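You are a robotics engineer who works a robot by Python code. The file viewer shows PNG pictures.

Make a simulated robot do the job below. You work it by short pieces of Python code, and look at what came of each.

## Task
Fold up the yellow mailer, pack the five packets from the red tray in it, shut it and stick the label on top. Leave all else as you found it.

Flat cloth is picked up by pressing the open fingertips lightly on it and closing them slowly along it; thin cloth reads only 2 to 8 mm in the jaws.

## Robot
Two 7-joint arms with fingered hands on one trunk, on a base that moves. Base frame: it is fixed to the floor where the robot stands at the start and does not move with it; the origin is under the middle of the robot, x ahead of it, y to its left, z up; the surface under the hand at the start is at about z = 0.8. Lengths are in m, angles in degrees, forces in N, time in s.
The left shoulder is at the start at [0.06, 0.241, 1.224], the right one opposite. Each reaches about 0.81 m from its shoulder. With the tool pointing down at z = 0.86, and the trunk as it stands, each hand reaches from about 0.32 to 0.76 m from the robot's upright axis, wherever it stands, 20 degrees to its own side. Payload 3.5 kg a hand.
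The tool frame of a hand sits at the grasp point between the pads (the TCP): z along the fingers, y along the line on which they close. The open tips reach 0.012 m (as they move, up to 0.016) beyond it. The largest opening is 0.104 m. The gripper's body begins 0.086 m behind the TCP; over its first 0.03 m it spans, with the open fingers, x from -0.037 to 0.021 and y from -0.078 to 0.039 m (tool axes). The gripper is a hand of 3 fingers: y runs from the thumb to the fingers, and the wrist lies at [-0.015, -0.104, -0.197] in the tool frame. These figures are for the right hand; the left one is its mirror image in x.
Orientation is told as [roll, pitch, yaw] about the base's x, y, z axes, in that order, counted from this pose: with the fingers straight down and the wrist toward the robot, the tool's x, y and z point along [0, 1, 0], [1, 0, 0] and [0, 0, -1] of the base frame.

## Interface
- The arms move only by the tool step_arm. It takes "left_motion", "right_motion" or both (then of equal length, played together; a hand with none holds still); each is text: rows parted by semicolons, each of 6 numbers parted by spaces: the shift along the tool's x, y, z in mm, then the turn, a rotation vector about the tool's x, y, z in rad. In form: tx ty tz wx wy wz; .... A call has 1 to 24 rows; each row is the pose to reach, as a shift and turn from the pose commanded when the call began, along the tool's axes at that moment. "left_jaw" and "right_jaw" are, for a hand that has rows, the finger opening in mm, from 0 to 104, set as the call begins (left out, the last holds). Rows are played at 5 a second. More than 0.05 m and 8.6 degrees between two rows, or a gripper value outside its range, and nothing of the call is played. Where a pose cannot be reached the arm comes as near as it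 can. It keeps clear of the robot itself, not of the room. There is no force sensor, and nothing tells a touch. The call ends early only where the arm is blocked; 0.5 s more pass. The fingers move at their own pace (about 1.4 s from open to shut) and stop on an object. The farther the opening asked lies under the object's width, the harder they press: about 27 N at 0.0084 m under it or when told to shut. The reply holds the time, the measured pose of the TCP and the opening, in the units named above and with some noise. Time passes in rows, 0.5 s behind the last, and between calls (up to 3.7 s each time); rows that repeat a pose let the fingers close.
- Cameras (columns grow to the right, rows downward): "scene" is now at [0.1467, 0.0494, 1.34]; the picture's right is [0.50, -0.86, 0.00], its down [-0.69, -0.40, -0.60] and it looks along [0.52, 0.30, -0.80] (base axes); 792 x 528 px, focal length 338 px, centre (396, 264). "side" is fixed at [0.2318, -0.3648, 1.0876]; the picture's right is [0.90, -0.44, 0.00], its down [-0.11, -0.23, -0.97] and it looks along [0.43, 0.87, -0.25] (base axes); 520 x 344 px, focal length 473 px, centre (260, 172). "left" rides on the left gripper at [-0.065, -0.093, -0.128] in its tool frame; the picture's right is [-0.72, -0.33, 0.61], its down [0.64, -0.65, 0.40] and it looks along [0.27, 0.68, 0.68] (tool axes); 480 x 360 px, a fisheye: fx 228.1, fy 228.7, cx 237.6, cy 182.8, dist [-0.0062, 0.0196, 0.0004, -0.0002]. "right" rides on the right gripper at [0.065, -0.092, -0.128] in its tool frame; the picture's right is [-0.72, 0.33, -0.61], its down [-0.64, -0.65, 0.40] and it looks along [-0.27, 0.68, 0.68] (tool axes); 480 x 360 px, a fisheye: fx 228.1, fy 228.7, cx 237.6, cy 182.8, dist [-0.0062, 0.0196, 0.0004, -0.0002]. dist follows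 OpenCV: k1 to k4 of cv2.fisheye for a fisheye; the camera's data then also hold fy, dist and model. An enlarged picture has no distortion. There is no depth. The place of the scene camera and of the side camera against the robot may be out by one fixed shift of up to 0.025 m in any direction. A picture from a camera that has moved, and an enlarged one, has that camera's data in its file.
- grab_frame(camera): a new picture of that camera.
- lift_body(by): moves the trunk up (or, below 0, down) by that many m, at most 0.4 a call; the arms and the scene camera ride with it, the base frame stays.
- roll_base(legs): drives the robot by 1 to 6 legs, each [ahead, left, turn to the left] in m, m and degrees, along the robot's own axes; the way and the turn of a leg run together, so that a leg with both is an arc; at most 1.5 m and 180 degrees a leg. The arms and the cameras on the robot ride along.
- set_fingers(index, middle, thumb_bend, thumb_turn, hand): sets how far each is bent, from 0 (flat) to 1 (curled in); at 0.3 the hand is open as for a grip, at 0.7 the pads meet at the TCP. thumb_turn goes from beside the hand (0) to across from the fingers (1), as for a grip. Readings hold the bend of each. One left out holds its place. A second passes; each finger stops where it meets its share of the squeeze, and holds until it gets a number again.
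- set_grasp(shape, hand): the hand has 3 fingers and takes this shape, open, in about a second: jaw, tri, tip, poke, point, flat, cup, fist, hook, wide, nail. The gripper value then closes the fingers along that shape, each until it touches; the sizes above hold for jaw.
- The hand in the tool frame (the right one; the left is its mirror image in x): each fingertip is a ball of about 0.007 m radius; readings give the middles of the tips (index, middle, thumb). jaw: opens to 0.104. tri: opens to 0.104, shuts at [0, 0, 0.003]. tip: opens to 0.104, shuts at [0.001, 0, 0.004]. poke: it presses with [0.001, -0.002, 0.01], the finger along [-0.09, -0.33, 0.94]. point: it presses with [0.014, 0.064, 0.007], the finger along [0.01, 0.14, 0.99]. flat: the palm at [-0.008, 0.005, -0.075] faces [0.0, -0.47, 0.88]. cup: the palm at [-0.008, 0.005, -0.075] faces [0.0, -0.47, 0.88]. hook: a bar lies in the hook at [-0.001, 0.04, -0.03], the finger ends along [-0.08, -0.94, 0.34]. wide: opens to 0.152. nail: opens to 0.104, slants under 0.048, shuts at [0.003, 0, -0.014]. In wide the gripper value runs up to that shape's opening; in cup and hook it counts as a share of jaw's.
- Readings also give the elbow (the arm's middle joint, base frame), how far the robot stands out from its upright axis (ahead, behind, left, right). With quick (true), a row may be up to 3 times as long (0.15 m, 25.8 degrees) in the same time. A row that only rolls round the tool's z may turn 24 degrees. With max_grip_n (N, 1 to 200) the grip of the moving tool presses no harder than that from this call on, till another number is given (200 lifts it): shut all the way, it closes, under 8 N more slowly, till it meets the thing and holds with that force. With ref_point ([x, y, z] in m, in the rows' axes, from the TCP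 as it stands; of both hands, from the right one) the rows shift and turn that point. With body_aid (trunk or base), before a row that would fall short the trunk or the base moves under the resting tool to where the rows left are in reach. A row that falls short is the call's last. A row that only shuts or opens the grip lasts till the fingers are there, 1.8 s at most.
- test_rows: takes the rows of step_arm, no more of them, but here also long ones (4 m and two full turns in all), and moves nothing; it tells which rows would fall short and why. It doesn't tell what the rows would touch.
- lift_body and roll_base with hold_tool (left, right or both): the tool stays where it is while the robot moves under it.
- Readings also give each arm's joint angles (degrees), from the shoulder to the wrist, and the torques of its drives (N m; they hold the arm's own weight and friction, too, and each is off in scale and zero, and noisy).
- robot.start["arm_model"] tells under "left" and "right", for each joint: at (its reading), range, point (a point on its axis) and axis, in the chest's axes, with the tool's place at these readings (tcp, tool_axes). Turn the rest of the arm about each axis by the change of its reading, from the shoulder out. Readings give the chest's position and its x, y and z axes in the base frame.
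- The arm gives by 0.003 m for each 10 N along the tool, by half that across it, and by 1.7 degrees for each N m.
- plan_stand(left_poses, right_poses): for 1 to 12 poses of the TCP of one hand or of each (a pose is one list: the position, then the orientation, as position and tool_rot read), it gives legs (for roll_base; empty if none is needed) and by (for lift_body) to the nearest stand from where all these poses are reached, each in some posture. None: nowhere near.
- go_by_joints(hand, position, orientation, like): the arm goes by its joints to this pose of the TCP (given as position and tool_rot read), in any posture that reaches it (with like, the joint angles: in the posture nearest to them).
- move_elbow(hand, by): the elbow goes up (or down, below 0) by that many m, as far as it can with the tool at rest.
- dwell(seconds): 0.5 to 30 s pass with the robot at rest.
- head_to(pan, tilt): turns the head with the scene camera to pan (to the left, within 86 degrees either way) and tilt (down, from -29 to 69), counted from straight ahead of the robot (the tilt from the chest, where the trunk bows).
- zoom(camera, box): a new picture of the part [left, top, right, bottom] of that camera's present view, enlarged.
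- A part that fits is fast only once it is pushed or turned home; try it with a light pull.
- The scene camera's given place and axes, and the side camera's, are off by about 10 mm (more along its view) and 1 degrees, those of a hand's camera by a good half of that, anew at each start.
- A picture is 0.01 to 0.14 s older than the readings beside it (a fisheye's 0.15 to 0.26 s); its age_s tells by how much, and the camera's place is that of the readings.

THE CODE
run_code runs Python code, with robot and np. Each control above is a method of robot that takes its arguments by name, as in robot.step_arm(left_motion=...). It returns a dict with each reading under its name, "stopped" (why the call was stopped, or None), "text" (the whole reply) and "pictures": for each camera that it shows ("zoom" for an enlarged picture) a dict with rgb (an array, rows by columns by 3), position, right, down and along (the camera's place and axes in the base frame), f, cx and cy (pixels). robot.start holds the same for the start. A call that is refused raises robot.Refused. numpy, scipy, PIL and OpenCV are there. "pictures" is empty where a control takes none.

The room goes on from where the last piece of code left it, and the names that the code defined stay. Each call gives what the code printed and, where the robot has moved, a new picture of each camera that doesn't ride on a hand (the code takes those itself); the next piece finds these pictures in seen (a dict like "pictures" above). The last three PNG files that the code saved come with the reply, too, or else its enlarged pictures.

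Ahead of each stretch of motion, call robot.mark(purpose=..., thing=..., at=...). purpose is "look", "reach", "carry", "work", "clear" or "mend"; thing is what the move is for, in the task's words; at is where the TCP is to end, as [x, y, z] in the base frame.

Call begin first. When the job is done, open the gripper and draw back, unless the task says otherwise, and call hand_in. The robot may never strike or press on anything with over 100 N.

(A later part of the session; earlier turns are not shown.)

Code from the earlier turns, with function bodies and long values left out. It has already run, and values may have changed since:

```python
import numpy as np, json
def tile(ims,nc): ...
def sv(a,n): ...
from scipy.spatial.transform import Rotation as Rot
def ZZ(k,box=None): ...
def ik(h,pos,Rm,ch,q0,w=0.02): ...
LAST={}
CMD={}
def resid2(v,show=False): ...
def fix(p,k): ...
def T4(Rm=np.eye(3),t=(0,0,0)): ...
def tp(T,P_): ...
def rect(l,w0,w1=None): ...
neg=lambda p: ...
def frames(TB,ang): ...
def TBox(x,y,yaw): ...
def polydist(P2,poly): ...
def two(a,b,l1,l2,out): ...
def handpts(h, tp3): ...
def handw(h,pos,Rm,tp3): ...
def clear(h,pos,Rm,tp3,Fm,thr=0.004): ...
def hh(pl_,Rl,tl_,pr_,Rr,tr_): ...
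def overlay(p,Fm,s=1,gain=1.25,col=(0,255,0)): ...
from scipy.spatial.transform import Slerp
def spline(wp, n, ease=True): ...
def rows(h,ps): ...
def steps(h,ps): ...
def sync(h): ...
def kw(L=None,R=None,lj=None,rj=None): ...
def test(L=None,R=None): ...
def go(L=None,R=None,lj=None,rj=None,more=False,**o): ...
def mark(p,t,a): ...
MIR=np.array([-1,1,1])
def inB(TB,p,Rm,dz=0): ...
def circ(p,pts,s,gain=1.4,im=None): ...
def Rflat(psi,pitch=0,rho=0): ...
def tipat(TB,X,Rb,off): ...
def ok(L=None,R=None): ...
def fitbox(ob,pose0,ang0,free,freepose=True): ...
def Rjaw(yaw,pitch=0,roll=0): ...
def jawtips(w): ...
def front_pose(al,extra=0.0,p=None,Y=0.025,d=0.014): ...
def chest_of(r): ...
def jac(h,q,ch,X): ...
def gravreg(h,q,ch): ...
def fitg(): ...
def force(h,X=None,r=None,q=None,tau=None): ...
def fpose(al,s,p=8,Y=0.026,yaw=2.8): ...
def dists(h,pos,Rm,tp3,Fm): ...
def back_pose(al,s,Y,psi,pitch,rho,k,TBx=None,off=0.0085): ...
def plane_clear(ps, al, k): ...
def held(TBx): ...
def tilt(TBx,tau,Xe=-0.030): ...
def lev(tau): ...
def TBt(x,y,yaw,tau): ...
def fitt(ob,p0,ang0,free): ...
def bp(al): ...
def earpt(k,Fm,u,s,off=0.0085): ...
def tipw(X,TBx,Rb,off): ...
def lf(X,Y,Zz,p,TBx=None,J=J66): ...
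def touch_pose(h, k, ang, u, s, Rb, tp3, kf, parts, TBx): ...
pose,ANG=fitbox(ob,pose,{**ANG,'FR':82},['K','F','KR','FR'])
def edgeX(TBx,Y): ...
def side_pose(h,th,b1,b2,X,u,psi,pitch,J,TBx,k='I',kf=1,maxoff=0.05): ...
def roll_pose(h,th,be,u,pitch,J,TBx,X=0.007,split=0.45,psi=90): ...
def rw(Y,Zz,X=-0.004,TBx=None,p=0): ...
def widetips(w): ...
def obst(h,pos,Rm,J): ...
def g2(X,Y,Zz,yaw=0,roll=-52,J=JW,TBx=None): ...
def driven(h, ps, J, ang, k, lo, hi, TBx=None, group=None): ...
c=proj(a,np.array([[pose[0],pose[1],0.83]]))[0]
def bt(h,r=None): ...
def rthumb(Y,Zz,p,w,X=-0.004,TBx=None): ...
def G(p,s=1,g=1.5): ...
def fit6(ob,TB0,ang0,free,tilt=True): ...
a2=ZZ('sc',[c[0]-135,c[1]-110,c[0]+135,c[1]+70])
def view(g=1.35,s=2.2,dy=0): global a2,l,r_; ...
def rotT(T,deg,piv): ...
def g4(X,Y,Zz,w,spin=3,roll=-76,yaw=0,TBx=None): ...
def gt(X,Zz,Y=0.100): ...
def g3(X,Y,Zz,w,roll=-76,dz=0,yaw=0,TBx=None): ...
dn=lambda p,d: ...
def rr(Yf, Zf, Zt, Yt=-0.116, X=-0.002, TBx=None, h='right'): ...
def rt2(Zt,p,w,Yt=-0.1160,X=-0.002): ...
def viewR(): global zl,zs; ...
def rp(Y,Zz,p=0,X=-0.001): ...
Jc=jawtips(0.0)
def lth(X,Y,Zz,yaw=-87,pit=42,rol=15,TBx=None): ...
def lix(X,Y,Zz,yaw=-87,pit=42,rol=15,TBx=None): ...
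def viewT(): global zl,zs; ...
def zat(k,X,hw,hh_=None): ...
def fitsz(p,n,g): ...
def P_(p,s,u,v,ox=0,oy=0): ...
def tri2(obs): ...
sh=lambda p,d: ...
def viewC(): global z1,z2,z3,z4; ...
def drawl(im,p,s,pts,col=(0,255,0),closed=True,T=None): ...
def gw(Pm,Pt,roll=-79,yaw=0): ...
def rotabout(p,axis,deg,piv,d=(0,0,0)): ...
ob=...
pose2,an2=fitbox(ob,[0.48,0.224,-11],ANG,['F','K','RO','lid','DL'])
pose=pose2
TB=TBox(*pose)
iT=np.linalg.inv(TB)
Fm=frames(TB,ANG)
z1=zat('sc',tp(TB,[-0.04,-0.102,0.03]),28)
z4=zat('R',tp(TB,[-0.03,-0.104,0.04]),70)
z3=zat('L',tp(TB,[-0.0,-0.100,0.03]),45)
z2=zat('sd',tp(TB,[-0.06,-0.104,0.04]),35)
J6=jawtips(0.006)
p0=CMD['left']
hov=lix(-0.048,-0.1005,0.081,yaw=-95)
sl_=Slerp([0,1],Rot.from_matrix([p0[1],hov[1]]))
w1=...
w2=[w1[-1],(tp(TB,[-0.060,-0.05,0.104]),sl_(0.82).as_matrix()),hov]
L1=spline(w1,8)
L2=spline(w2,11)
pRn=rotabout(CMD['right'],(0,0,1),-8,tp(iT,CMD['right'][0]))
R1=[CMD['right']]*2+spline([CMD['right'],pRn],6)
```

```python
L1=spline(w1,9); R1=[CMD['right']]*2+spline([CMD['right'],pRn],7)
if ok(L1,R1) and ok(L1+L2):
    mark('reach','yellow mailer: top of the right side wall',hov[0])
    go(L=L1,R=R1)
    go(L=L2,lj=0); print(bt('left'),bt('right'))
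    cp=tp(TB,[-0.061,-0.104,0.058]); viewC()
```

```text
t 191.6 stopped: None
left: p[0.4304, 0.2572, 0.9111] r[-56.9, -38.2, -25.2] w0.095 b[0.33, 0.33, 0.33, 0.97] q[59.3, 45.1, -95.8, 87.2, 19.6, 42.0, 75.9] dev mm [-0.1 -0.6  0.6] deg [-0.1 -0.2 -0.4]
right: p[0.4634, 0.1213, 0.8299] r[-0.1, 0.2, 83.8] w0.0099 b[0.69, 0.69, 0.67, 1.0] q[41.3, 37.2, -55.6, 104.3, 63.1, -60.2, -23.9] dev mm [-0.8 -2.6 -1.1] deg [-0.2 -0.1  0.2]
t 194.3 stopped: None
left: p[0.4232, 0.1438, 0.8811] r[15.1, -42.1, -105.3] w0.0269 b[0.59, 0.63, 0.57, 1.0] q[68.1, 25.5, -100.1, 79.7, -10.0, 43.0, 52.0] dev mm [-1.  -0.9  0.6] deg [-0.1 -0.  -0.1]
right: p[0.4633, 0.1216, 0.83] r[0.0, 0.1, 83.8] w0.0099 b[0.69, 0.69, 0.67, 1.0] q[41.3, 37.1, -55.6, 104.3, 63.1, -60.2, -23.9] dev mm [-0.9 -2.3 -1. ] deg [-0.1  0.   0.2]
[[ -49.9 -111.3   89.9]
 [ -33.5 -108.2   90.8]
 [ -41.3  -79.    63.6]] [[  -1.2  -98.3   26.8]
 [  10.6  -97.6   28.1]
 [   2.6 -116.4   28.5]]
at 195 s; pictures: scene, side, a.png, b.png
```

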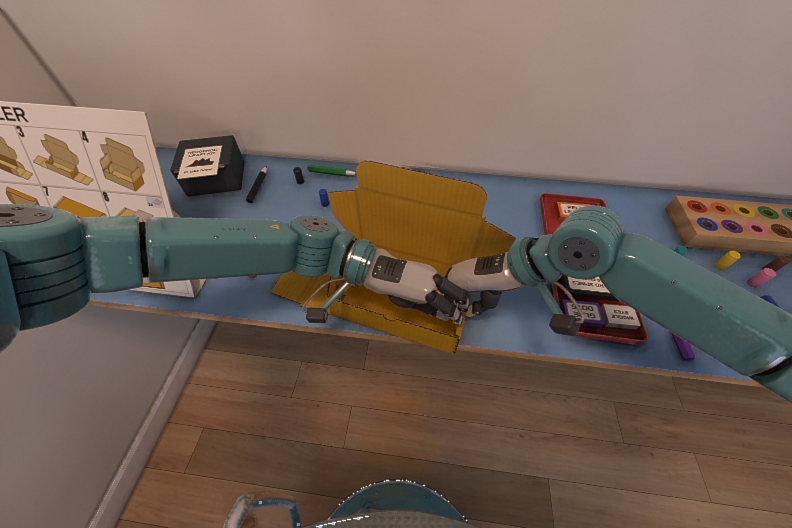

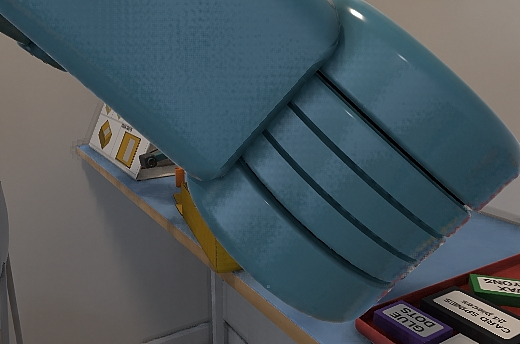

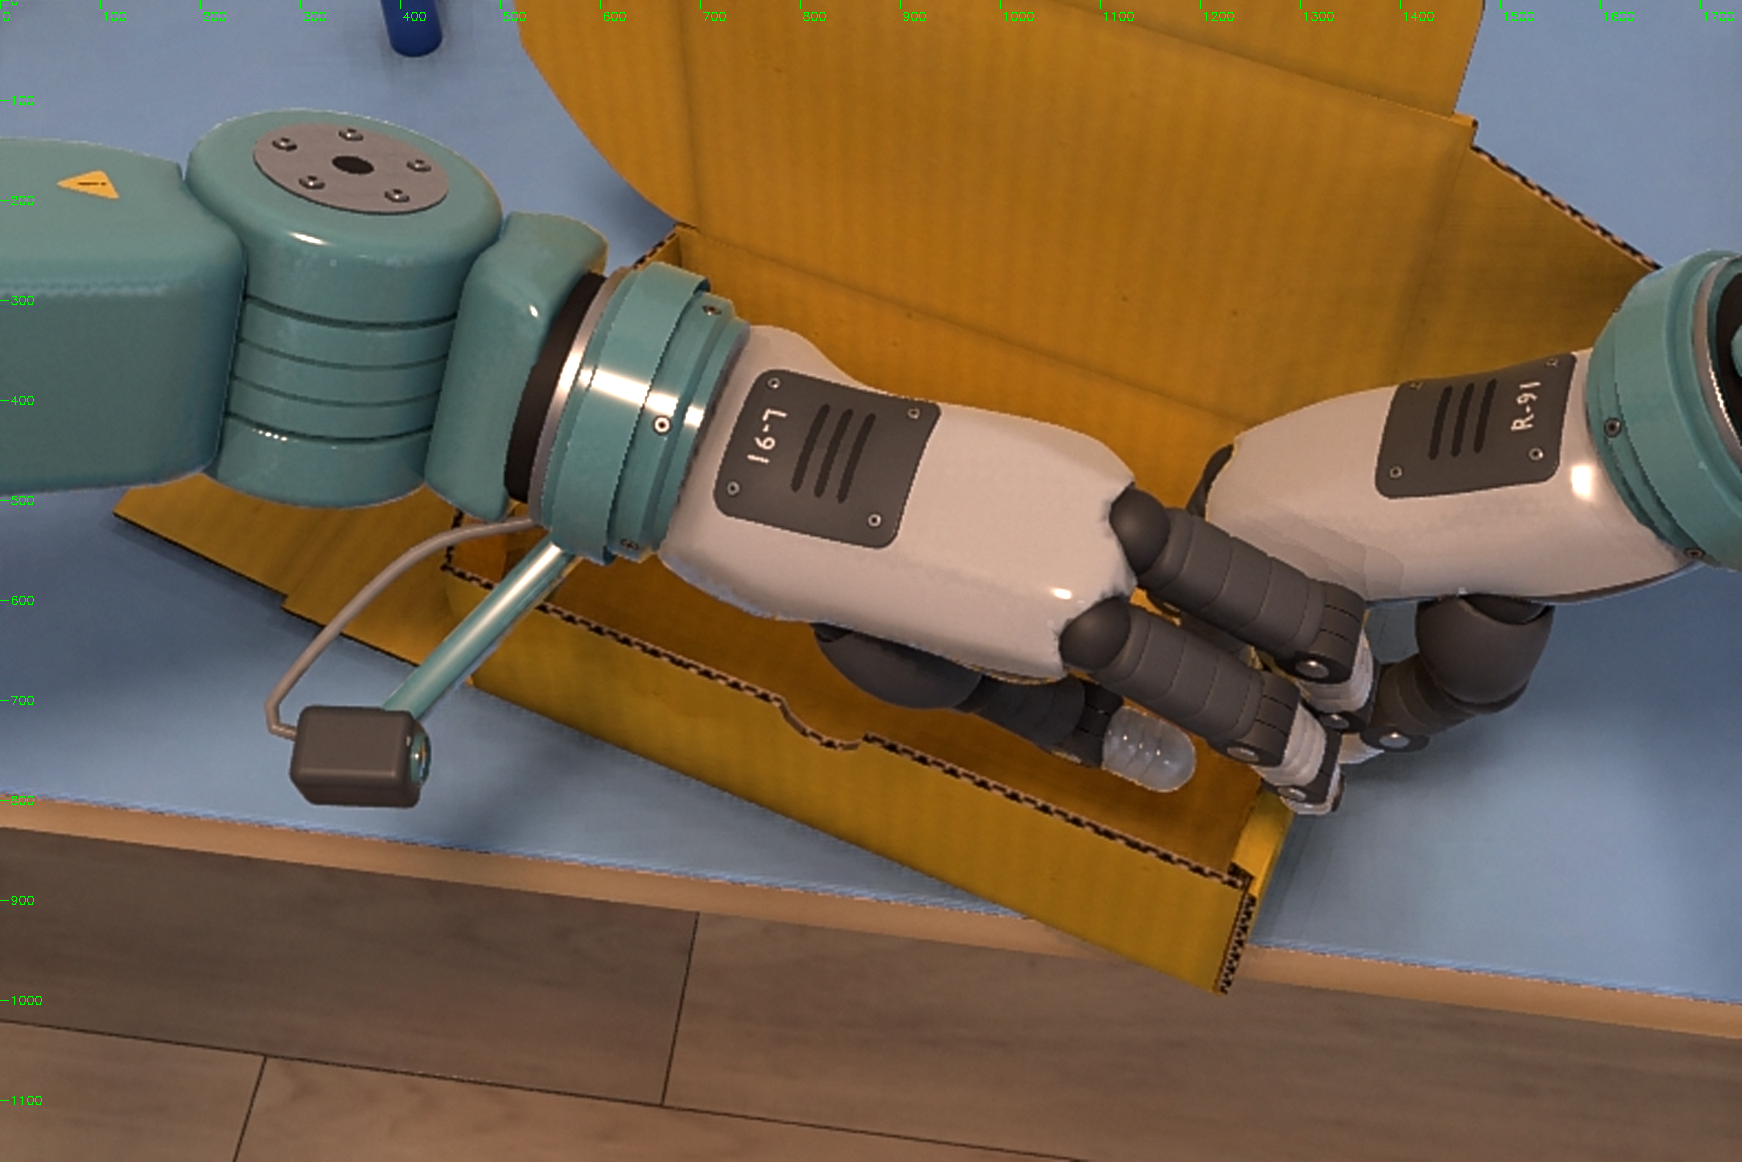

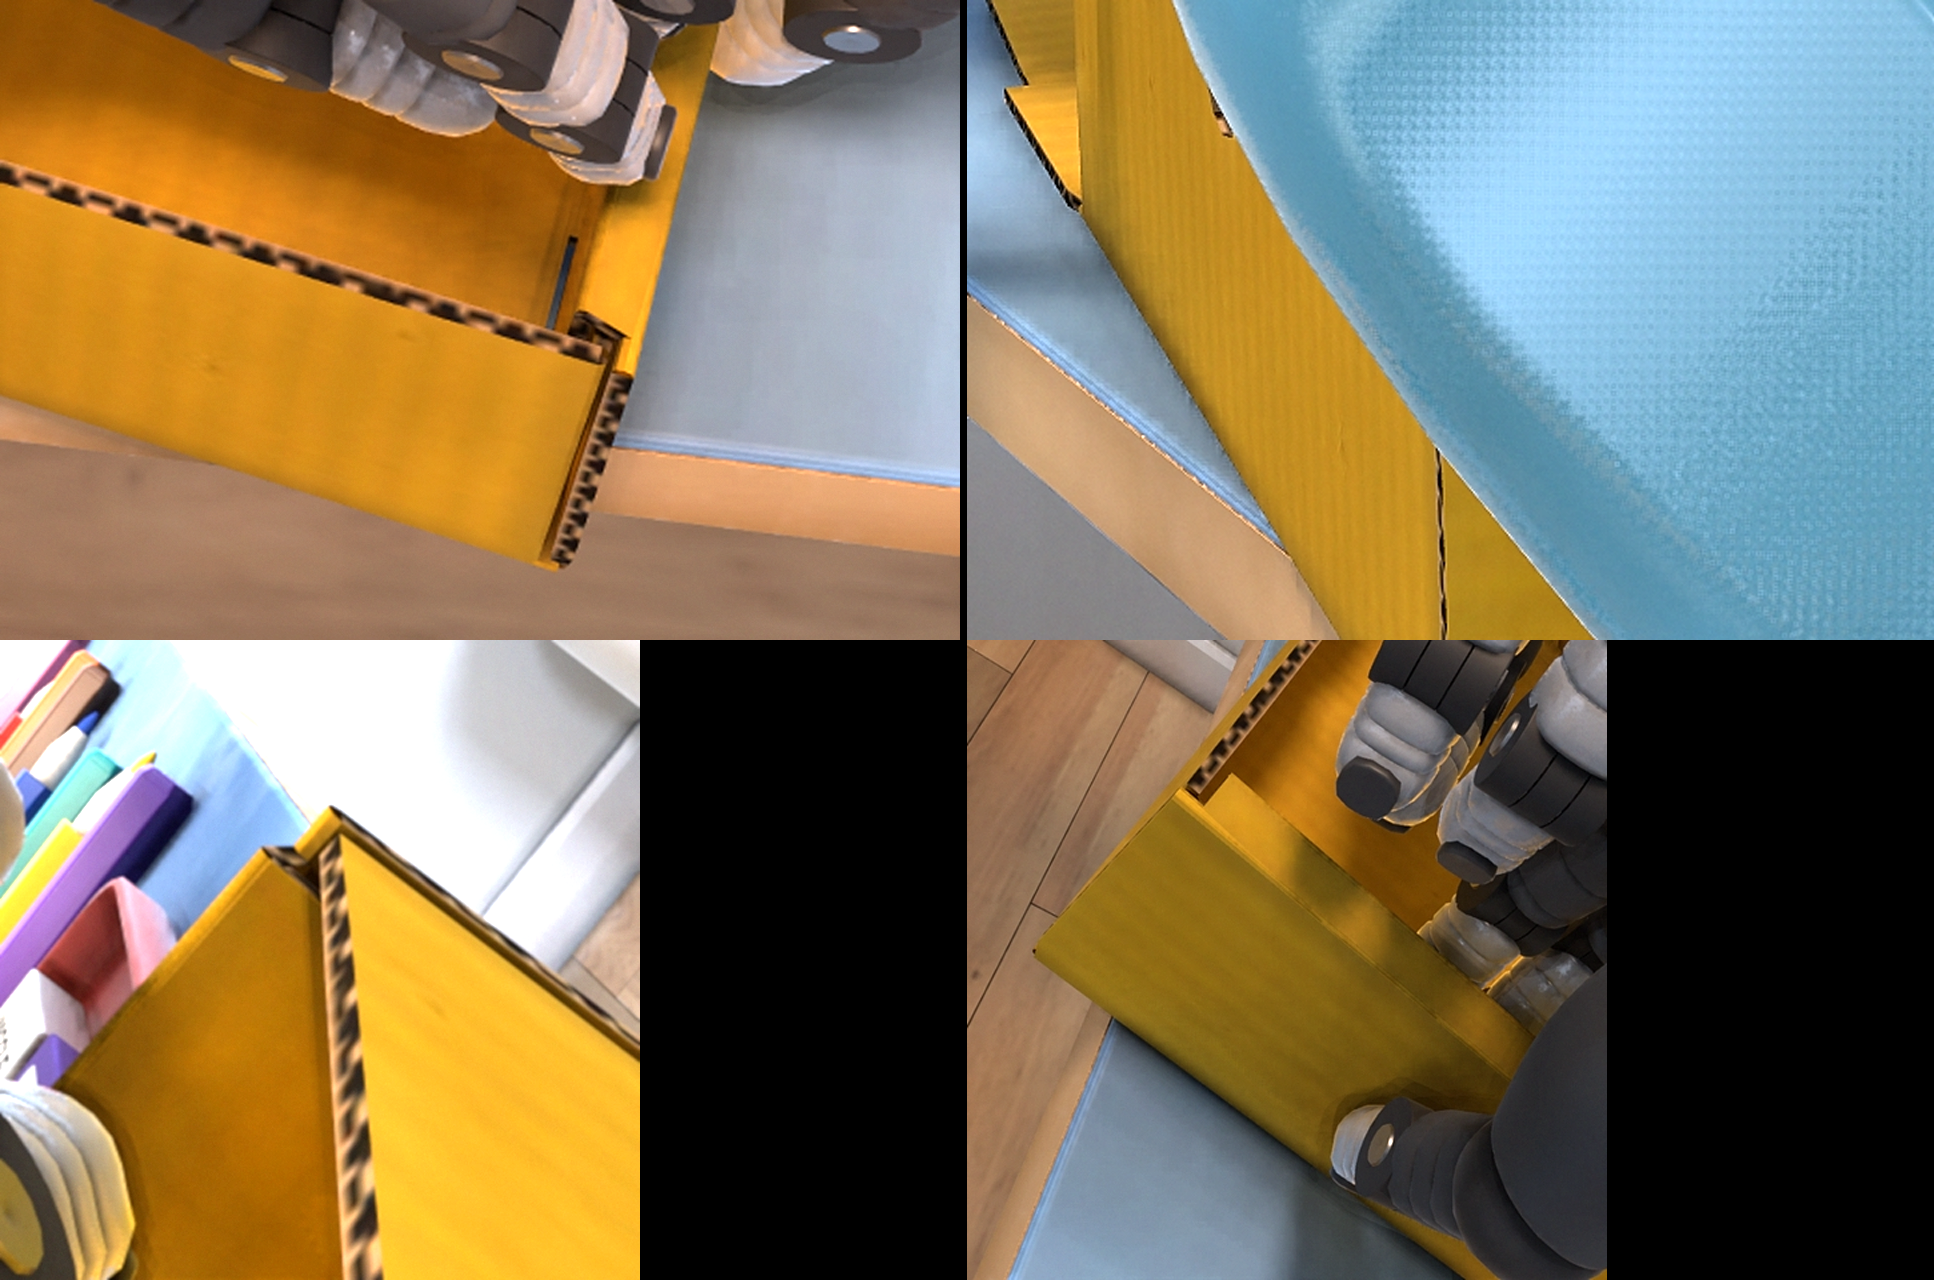

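```python
viewC()
s1=640/z1['rgb'].shape[0]; s3=640/z3['rgb'].shape[0]; s4=640/z4['rgb'].shape[0]
r=robot.test_rows(left_motion='0 0 0 0 0 0'); print(r['text'])
```

```text
every row is in reach
left fingertips at the last pose, as now bent (base frame): [[0.416, 0.134, 0.882], [0.433, 0.134, 0.885], [0.426, 0.151, 0.87]]
at 195 s; pictures: scene, side, a.png, b.png
```

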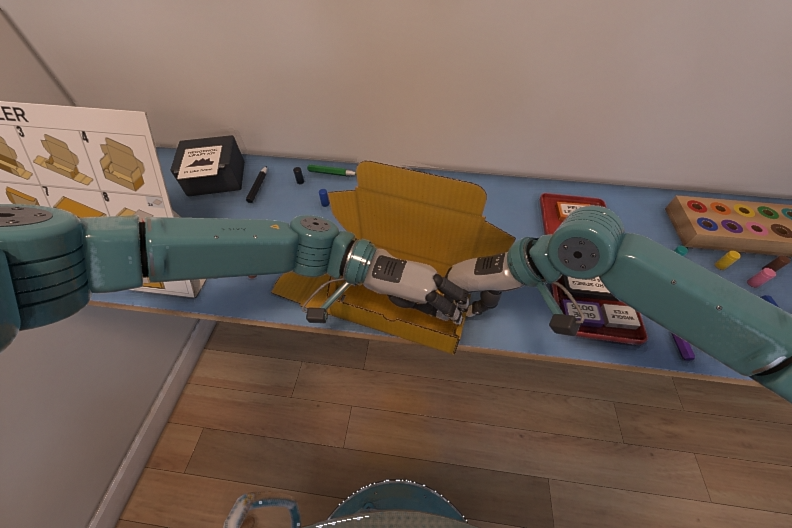

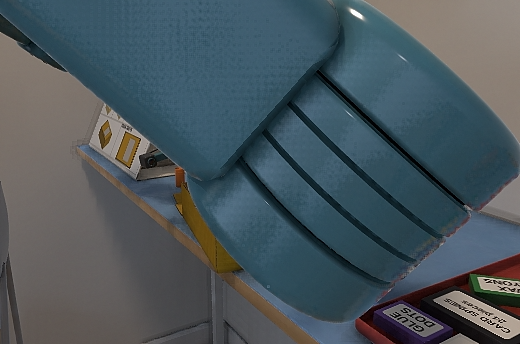

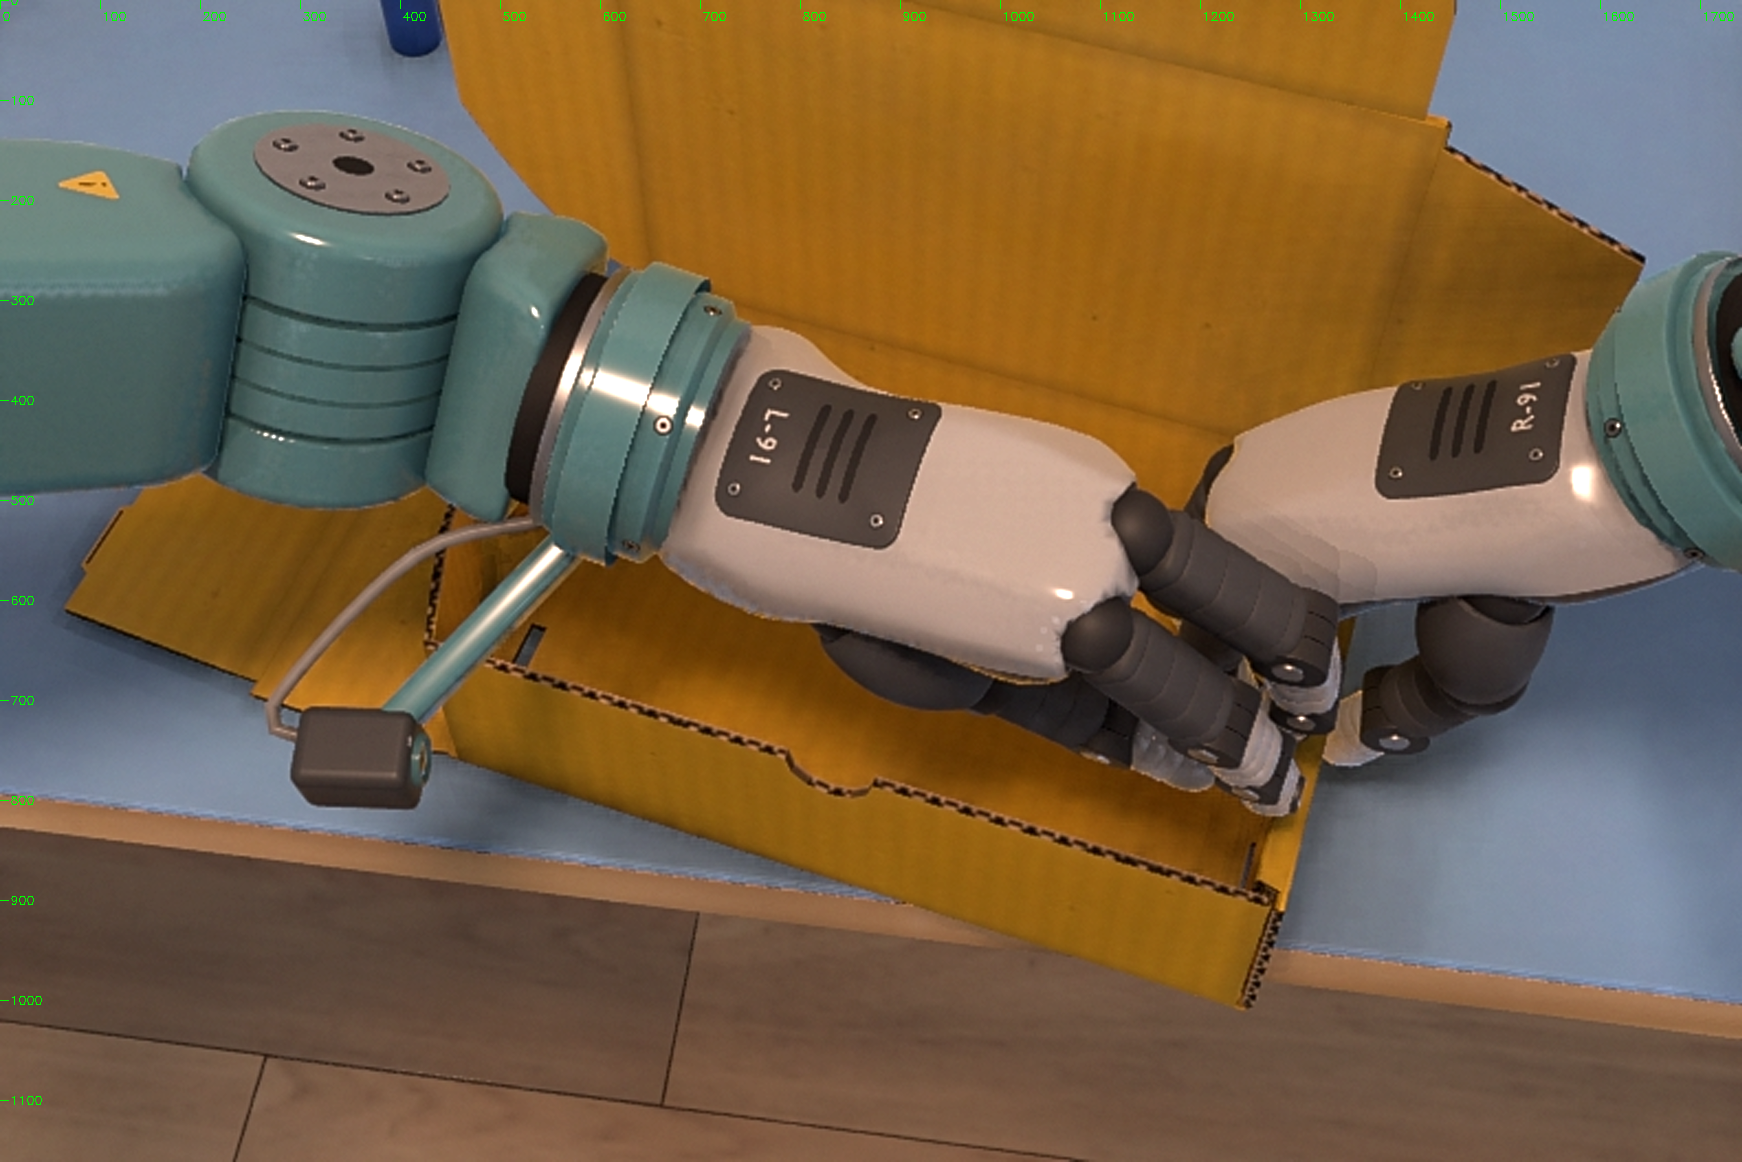

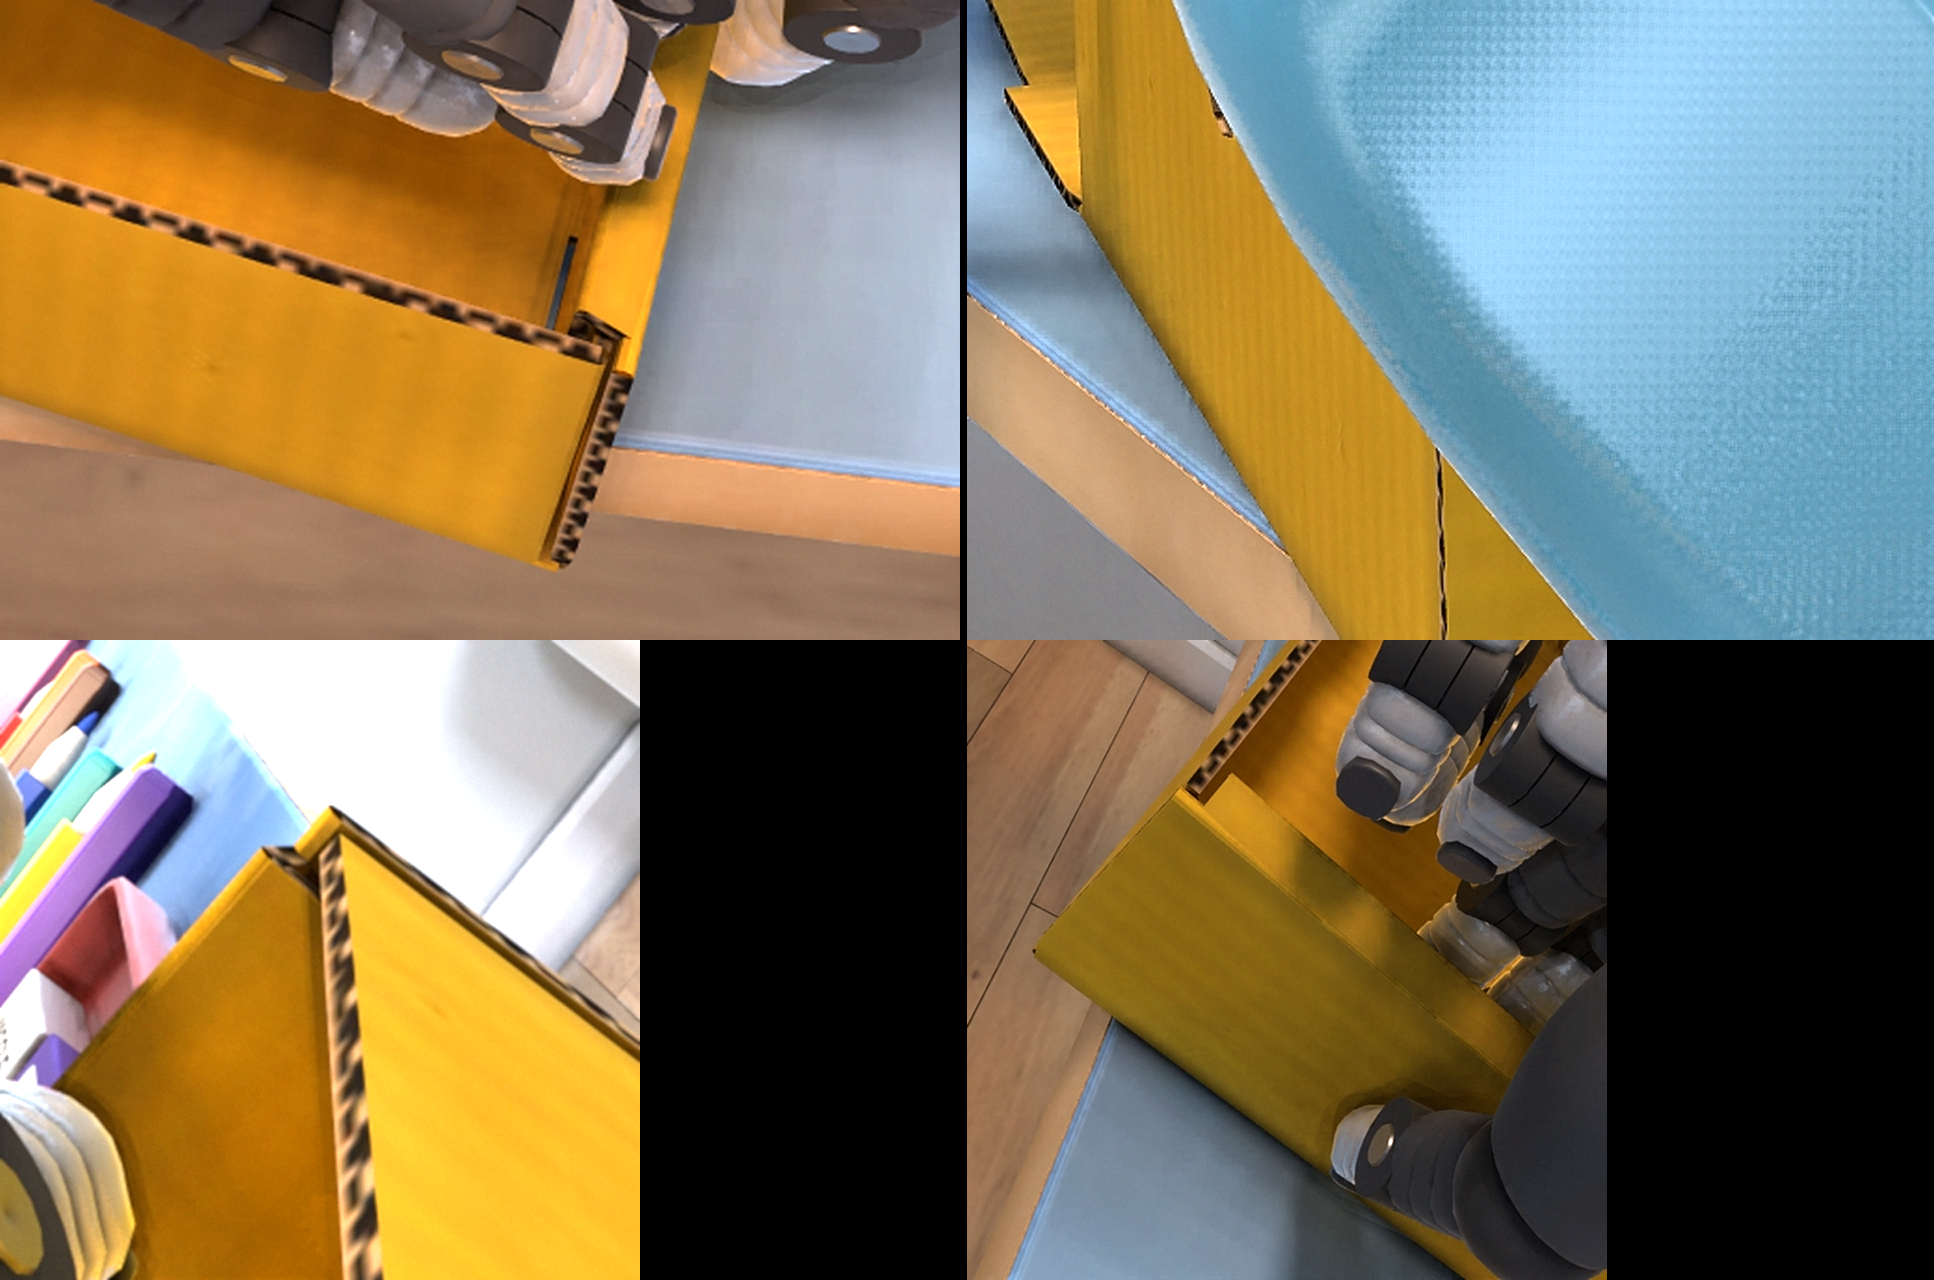

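```python
ob=[(a2,2.2,1270,899,'F',(0.057,0.1045)),(a2,2.2,429,645,'F',(0.057,-0.1045)),(a2,2.2,1280,912,'RO',(0.057,-0.065)),(a2,2.2,456,757,'F',(0,-0.1045)),(a2,2.2,1250,1006,'RO',(0,-0.065)),
    (a2,2.2,1449,122,'lid',(0.124,-0.0965)),(a2,2.2,1643,260,'DR',(0.0485,0.1)),(a2,2.2,538,626,'base',(-0.0215,0.101)),(a2,2.2,250,692,'LO',(0.057,0.065)),(a2,2.2,66,607,'LI',(0.0545,0.058))]
pose2,an2=fitbox(ob,pose,ANG,['F','K','RO'])
pose=pose2; TB=TBox(*pose); iT=np.linalg.inv(TB); ANG.update({k:float(an2[k]) for k in ['F','K','RO']}); Fm=frames(TB,ANG)
for n,o in [('ridge end',[P_(z1,s1,580,312),P_(z3,s3,263,848,0,640),P_(z4,s4,1232,773,967,640)]),('RO top',[P_(z1,s1,629,377),P_(z3,s3,332,808,0,640),P_(z4,s4,1176,793,967,640)])]:
    X,e=tri2(o); print(n,np.round(tp(iT,X)*1000,1),e)
print(np.round(tp(iT,np.array([[0.416,0.134,0.882],[0.433,0.134,0.885],[0.426,0.151,0.87]]))*1000,1),np.round(tp(iT,CMD['left'][0]+(Jc*MIR)@CMD['left'][1].T)*1000,1),edgeX(TB,-0.104),bt('right'))
```

```text
pose [ 0.4734  0.2277 -5.1466] {'F': 88.9, 'FR': 98.0, 'FL': 68.9, 'K': 90.1, 'lid': -0.5, 'DR': 2.5, 'KR': 98.0, 'KL': 84.5, 'RO': 88.8, 'RS': 65.0, 'RI': 113.0, 'DL': 1.0, 'LO': 0.0} res [0.5 0.4 0.2 2.8 2.5 0.9 0.4 1.  1.5 1.1]
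ridge end [ -62.1 -101.5   64.4] [ 0.5 -0.  -0.8  1.1 -1.1 -0.9]
RO top [ -66.2 -108.4   60.8] [ 0.3 -0.1 -0.7  1.  -1.  -0.8]
[[-48.8 -98.5  81.5]
 [-31.8 -97.   84.5]
 [-40.3 -80.7  69.5]] [[-47.9 -94.6  81. ]
 [-31.1 -95.1  83.7]
 [-40.1 -83.1  72.3]] -0.047787423318302914 [[  -1.1  -96.5   26.8]
 [  10.7  -96.8   28.1]
 [   1.2 -114.9   28.5]]
at 195 s; pictures: none, as the robot has not moved
```

```python
Lr=[lix(*x,yaw=-98) for x in [(-0.047,-0.0993,0.076),(-0.046,-0.0993,0.070),(-0.045,-0.0985,0.063),(-0.045,-0.0973,0.055),(-0.045,-0.0965,0.048)]]
ds=[hh(*a_,Jc,*CMD['right'],J6) for a_ in Lr]; print(ds)
if min(d[0] for d in ds)>=2 and ok(Lr):
    mark('work','yellow mailer: press the top of the right side wall down',Lr[-1][0])
    go(L=Lr); print(bt('left'),bt('right'),force('left'),force('right')); cp=tp(TB,[-0.061,-0.104,0.058]); viewC()
```

```text
[(7, np.str_('middle'), np.str_('palm')), (7, np.str_('middle1'), np.str_('palm')), (7, np.str_('middle1'), np.str_('palm')), (6, np.str_('middle1'), np.str_('index1')), (5, np.str_('middle1'), np.str_('index1'))]
t 196.4 stopped: None
left: p[0.4259, 0.1397, 0.8646] r[15.5, -44.0, -104.4] w0.0 b[0.63, 0.73, 0.75, 1.0] q[64.3, 23.8, -98.2, 75.2, -9.1, 45.2, 48.9] dev mm [-0.7 -3.1 17.1] deg [-2.   0.1 -0.9]
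right: p[0.4639, 0.1208, 0.8291] r[-0.2, 0.0, 83.8] w0.0099 b[0.7, 0.69, 0.67, 1.0] q[41.2, 37.2, -55.6, 104.1, 63.1, -60.0, -24.1] dev mm [-0.3 -3.1 -1.9] deg [-0.  -0.2  0.2]
[[ -46.6 -102.6   64.9]
 [ -28.8  -91.7   63.4]
 [ -40.4  -94.8   66.2]] [[  -6.3  -97.2   26.3]
 [  12.1  -96.5   27.3]
 [   1.9 -115.6   27.6]] [-3.9  3.6 31.7] [ 2.7 -1.2 -3. ]
at 199 s; pictures: scene, side, a.png, b.png
```

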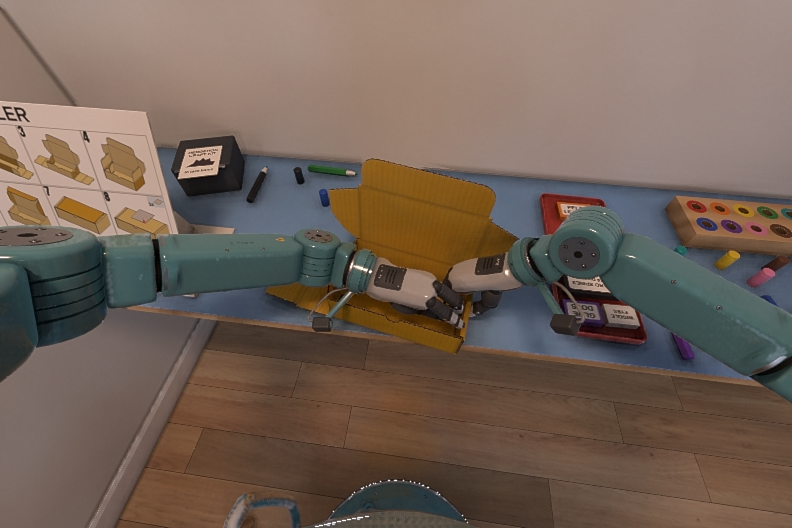

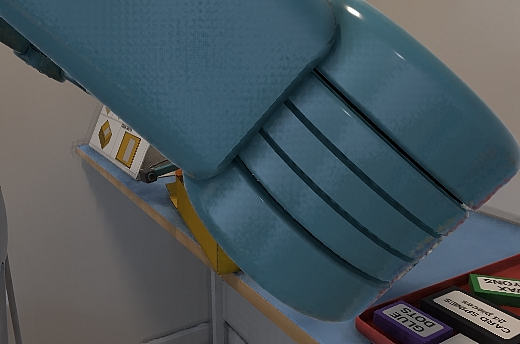

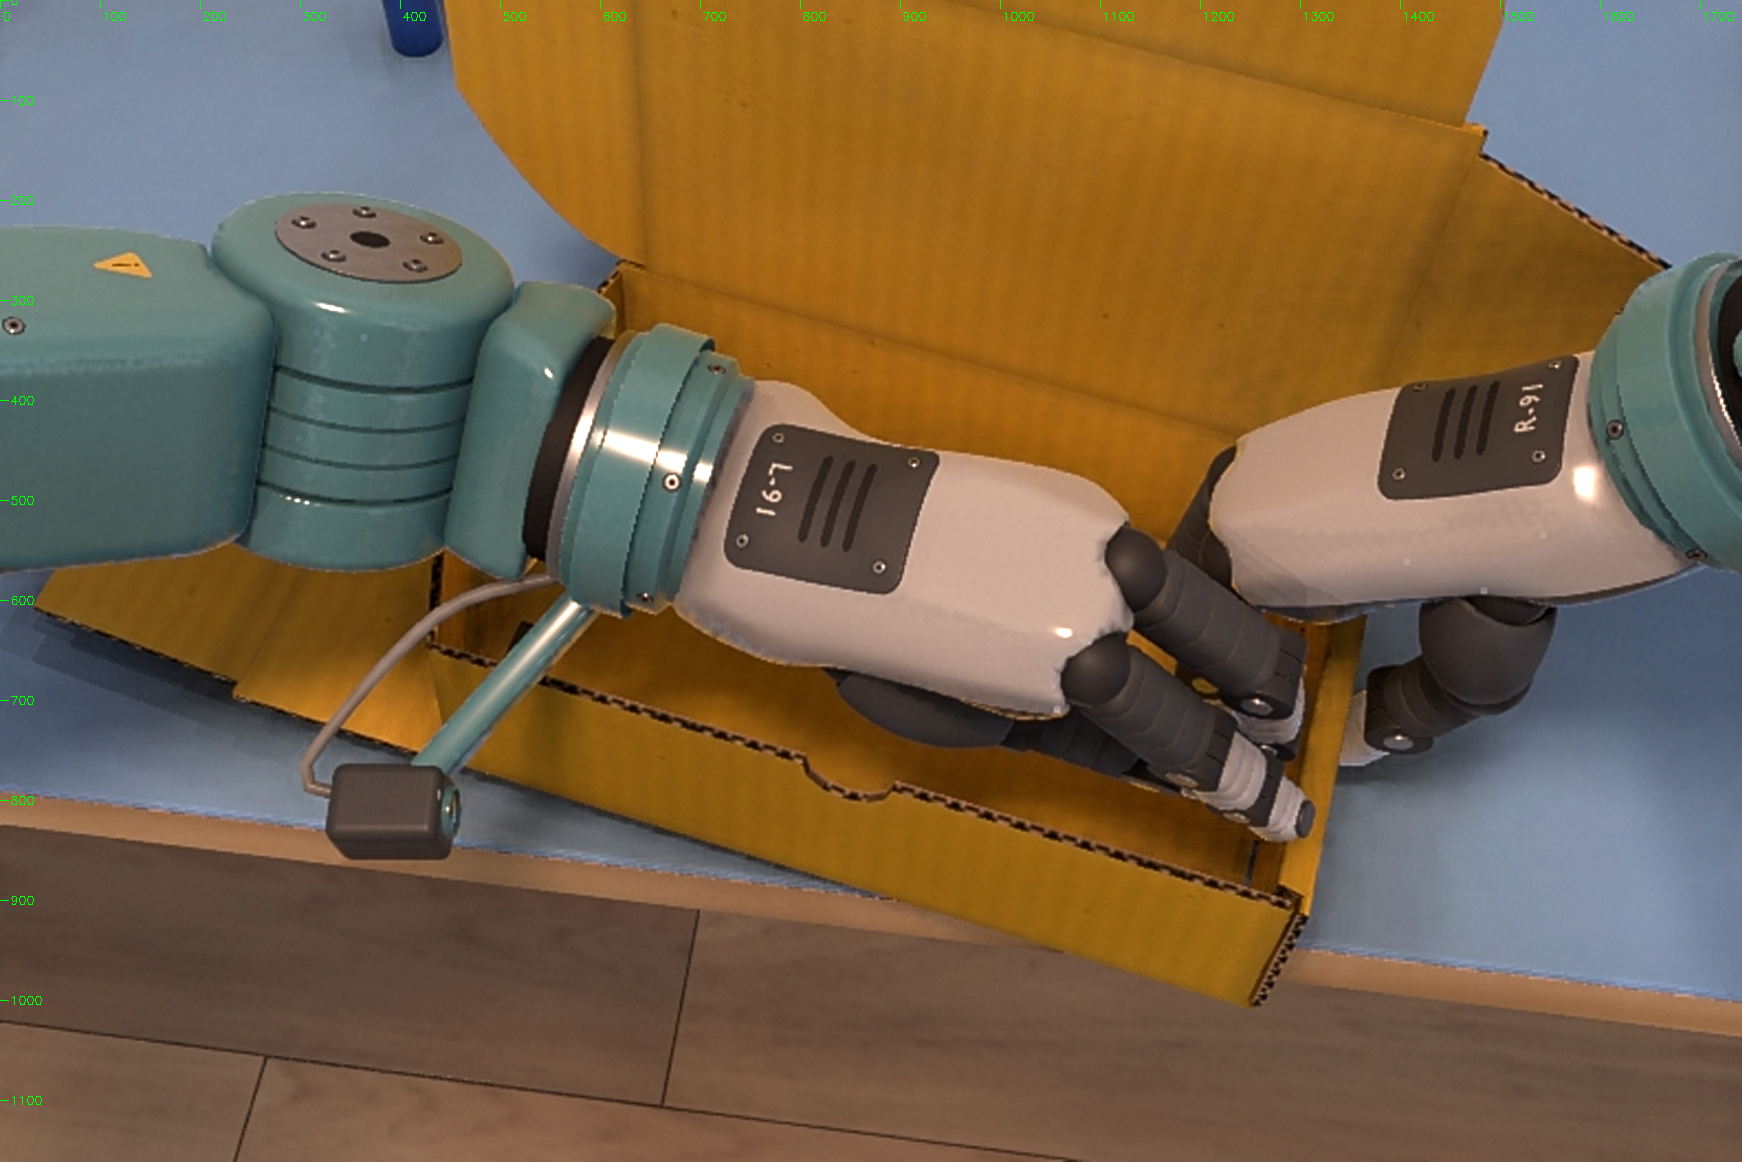

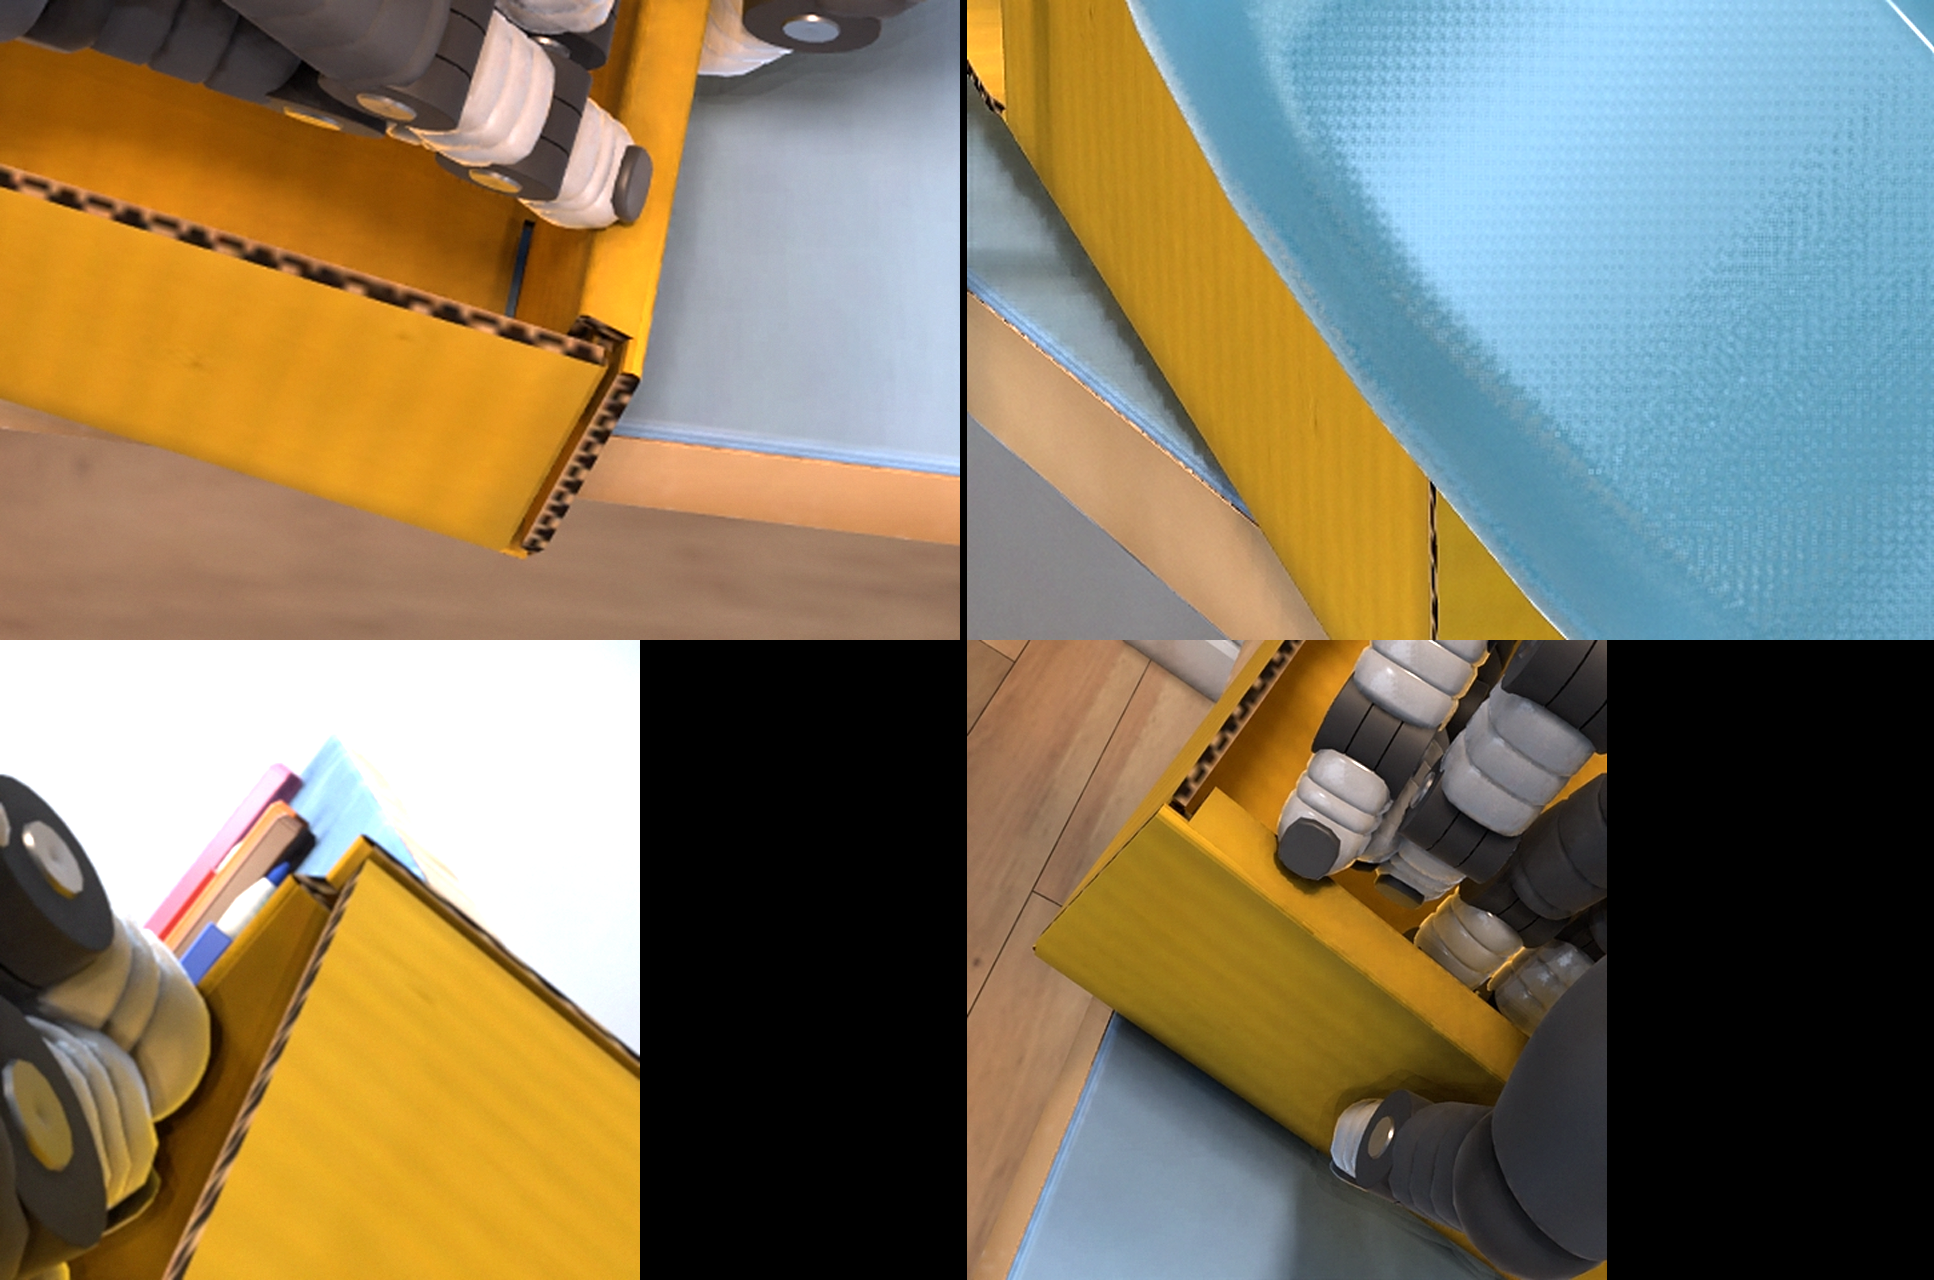

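```python
viewC()
for n,o in [('ridge end',[P_(z1,s1,583,318),P_(z3,s3,297,876,0,640),P_(z4,s4,1214,788,967,640)]),('RO top',[P_(z1,s1,638,379),P_(z3,s3,364,837,0,640),P_(z4,s4,1163,808,967,640)]),('RO bot',[P_(z1,s1,530,553),P_(z4,s4,1035,948,967,640)])]:
    X,e=tri2(o); print(n,np.round(tp(iT,X)*1000,1),e)
z5=zat('sc',tp(TB,[-0.035,-0.100,0.015]),12); sv(fitsz(z5,800,2.6),'a.png')
print(robot.test_rows(left_motion='0 0 0 0 0 0')['text'])
```

```text
ridge end [ -62.2 -107.9   61.8] [ 0.3  0.2 -0.9  0.9 -0.9 -0.6]
RO top [ -65.9 -115.2   59.2] [-0.  -0.1 -0.9  0.7 -1.1 -0.4]
RO bot [-6.360e+01 -1.108e+02 -1.000e-01] [-0.  -0.2 -0.2 -0. ]
every row is in reach
left fingertips at the last pose, as now bent (base frame): [[0.418, 0.13, 0.849], [0.436, 0.143, 0.847], [0.423, 0.139, 0.851]]
at 206 s; pictures: scene, side, b.png, a.png
```

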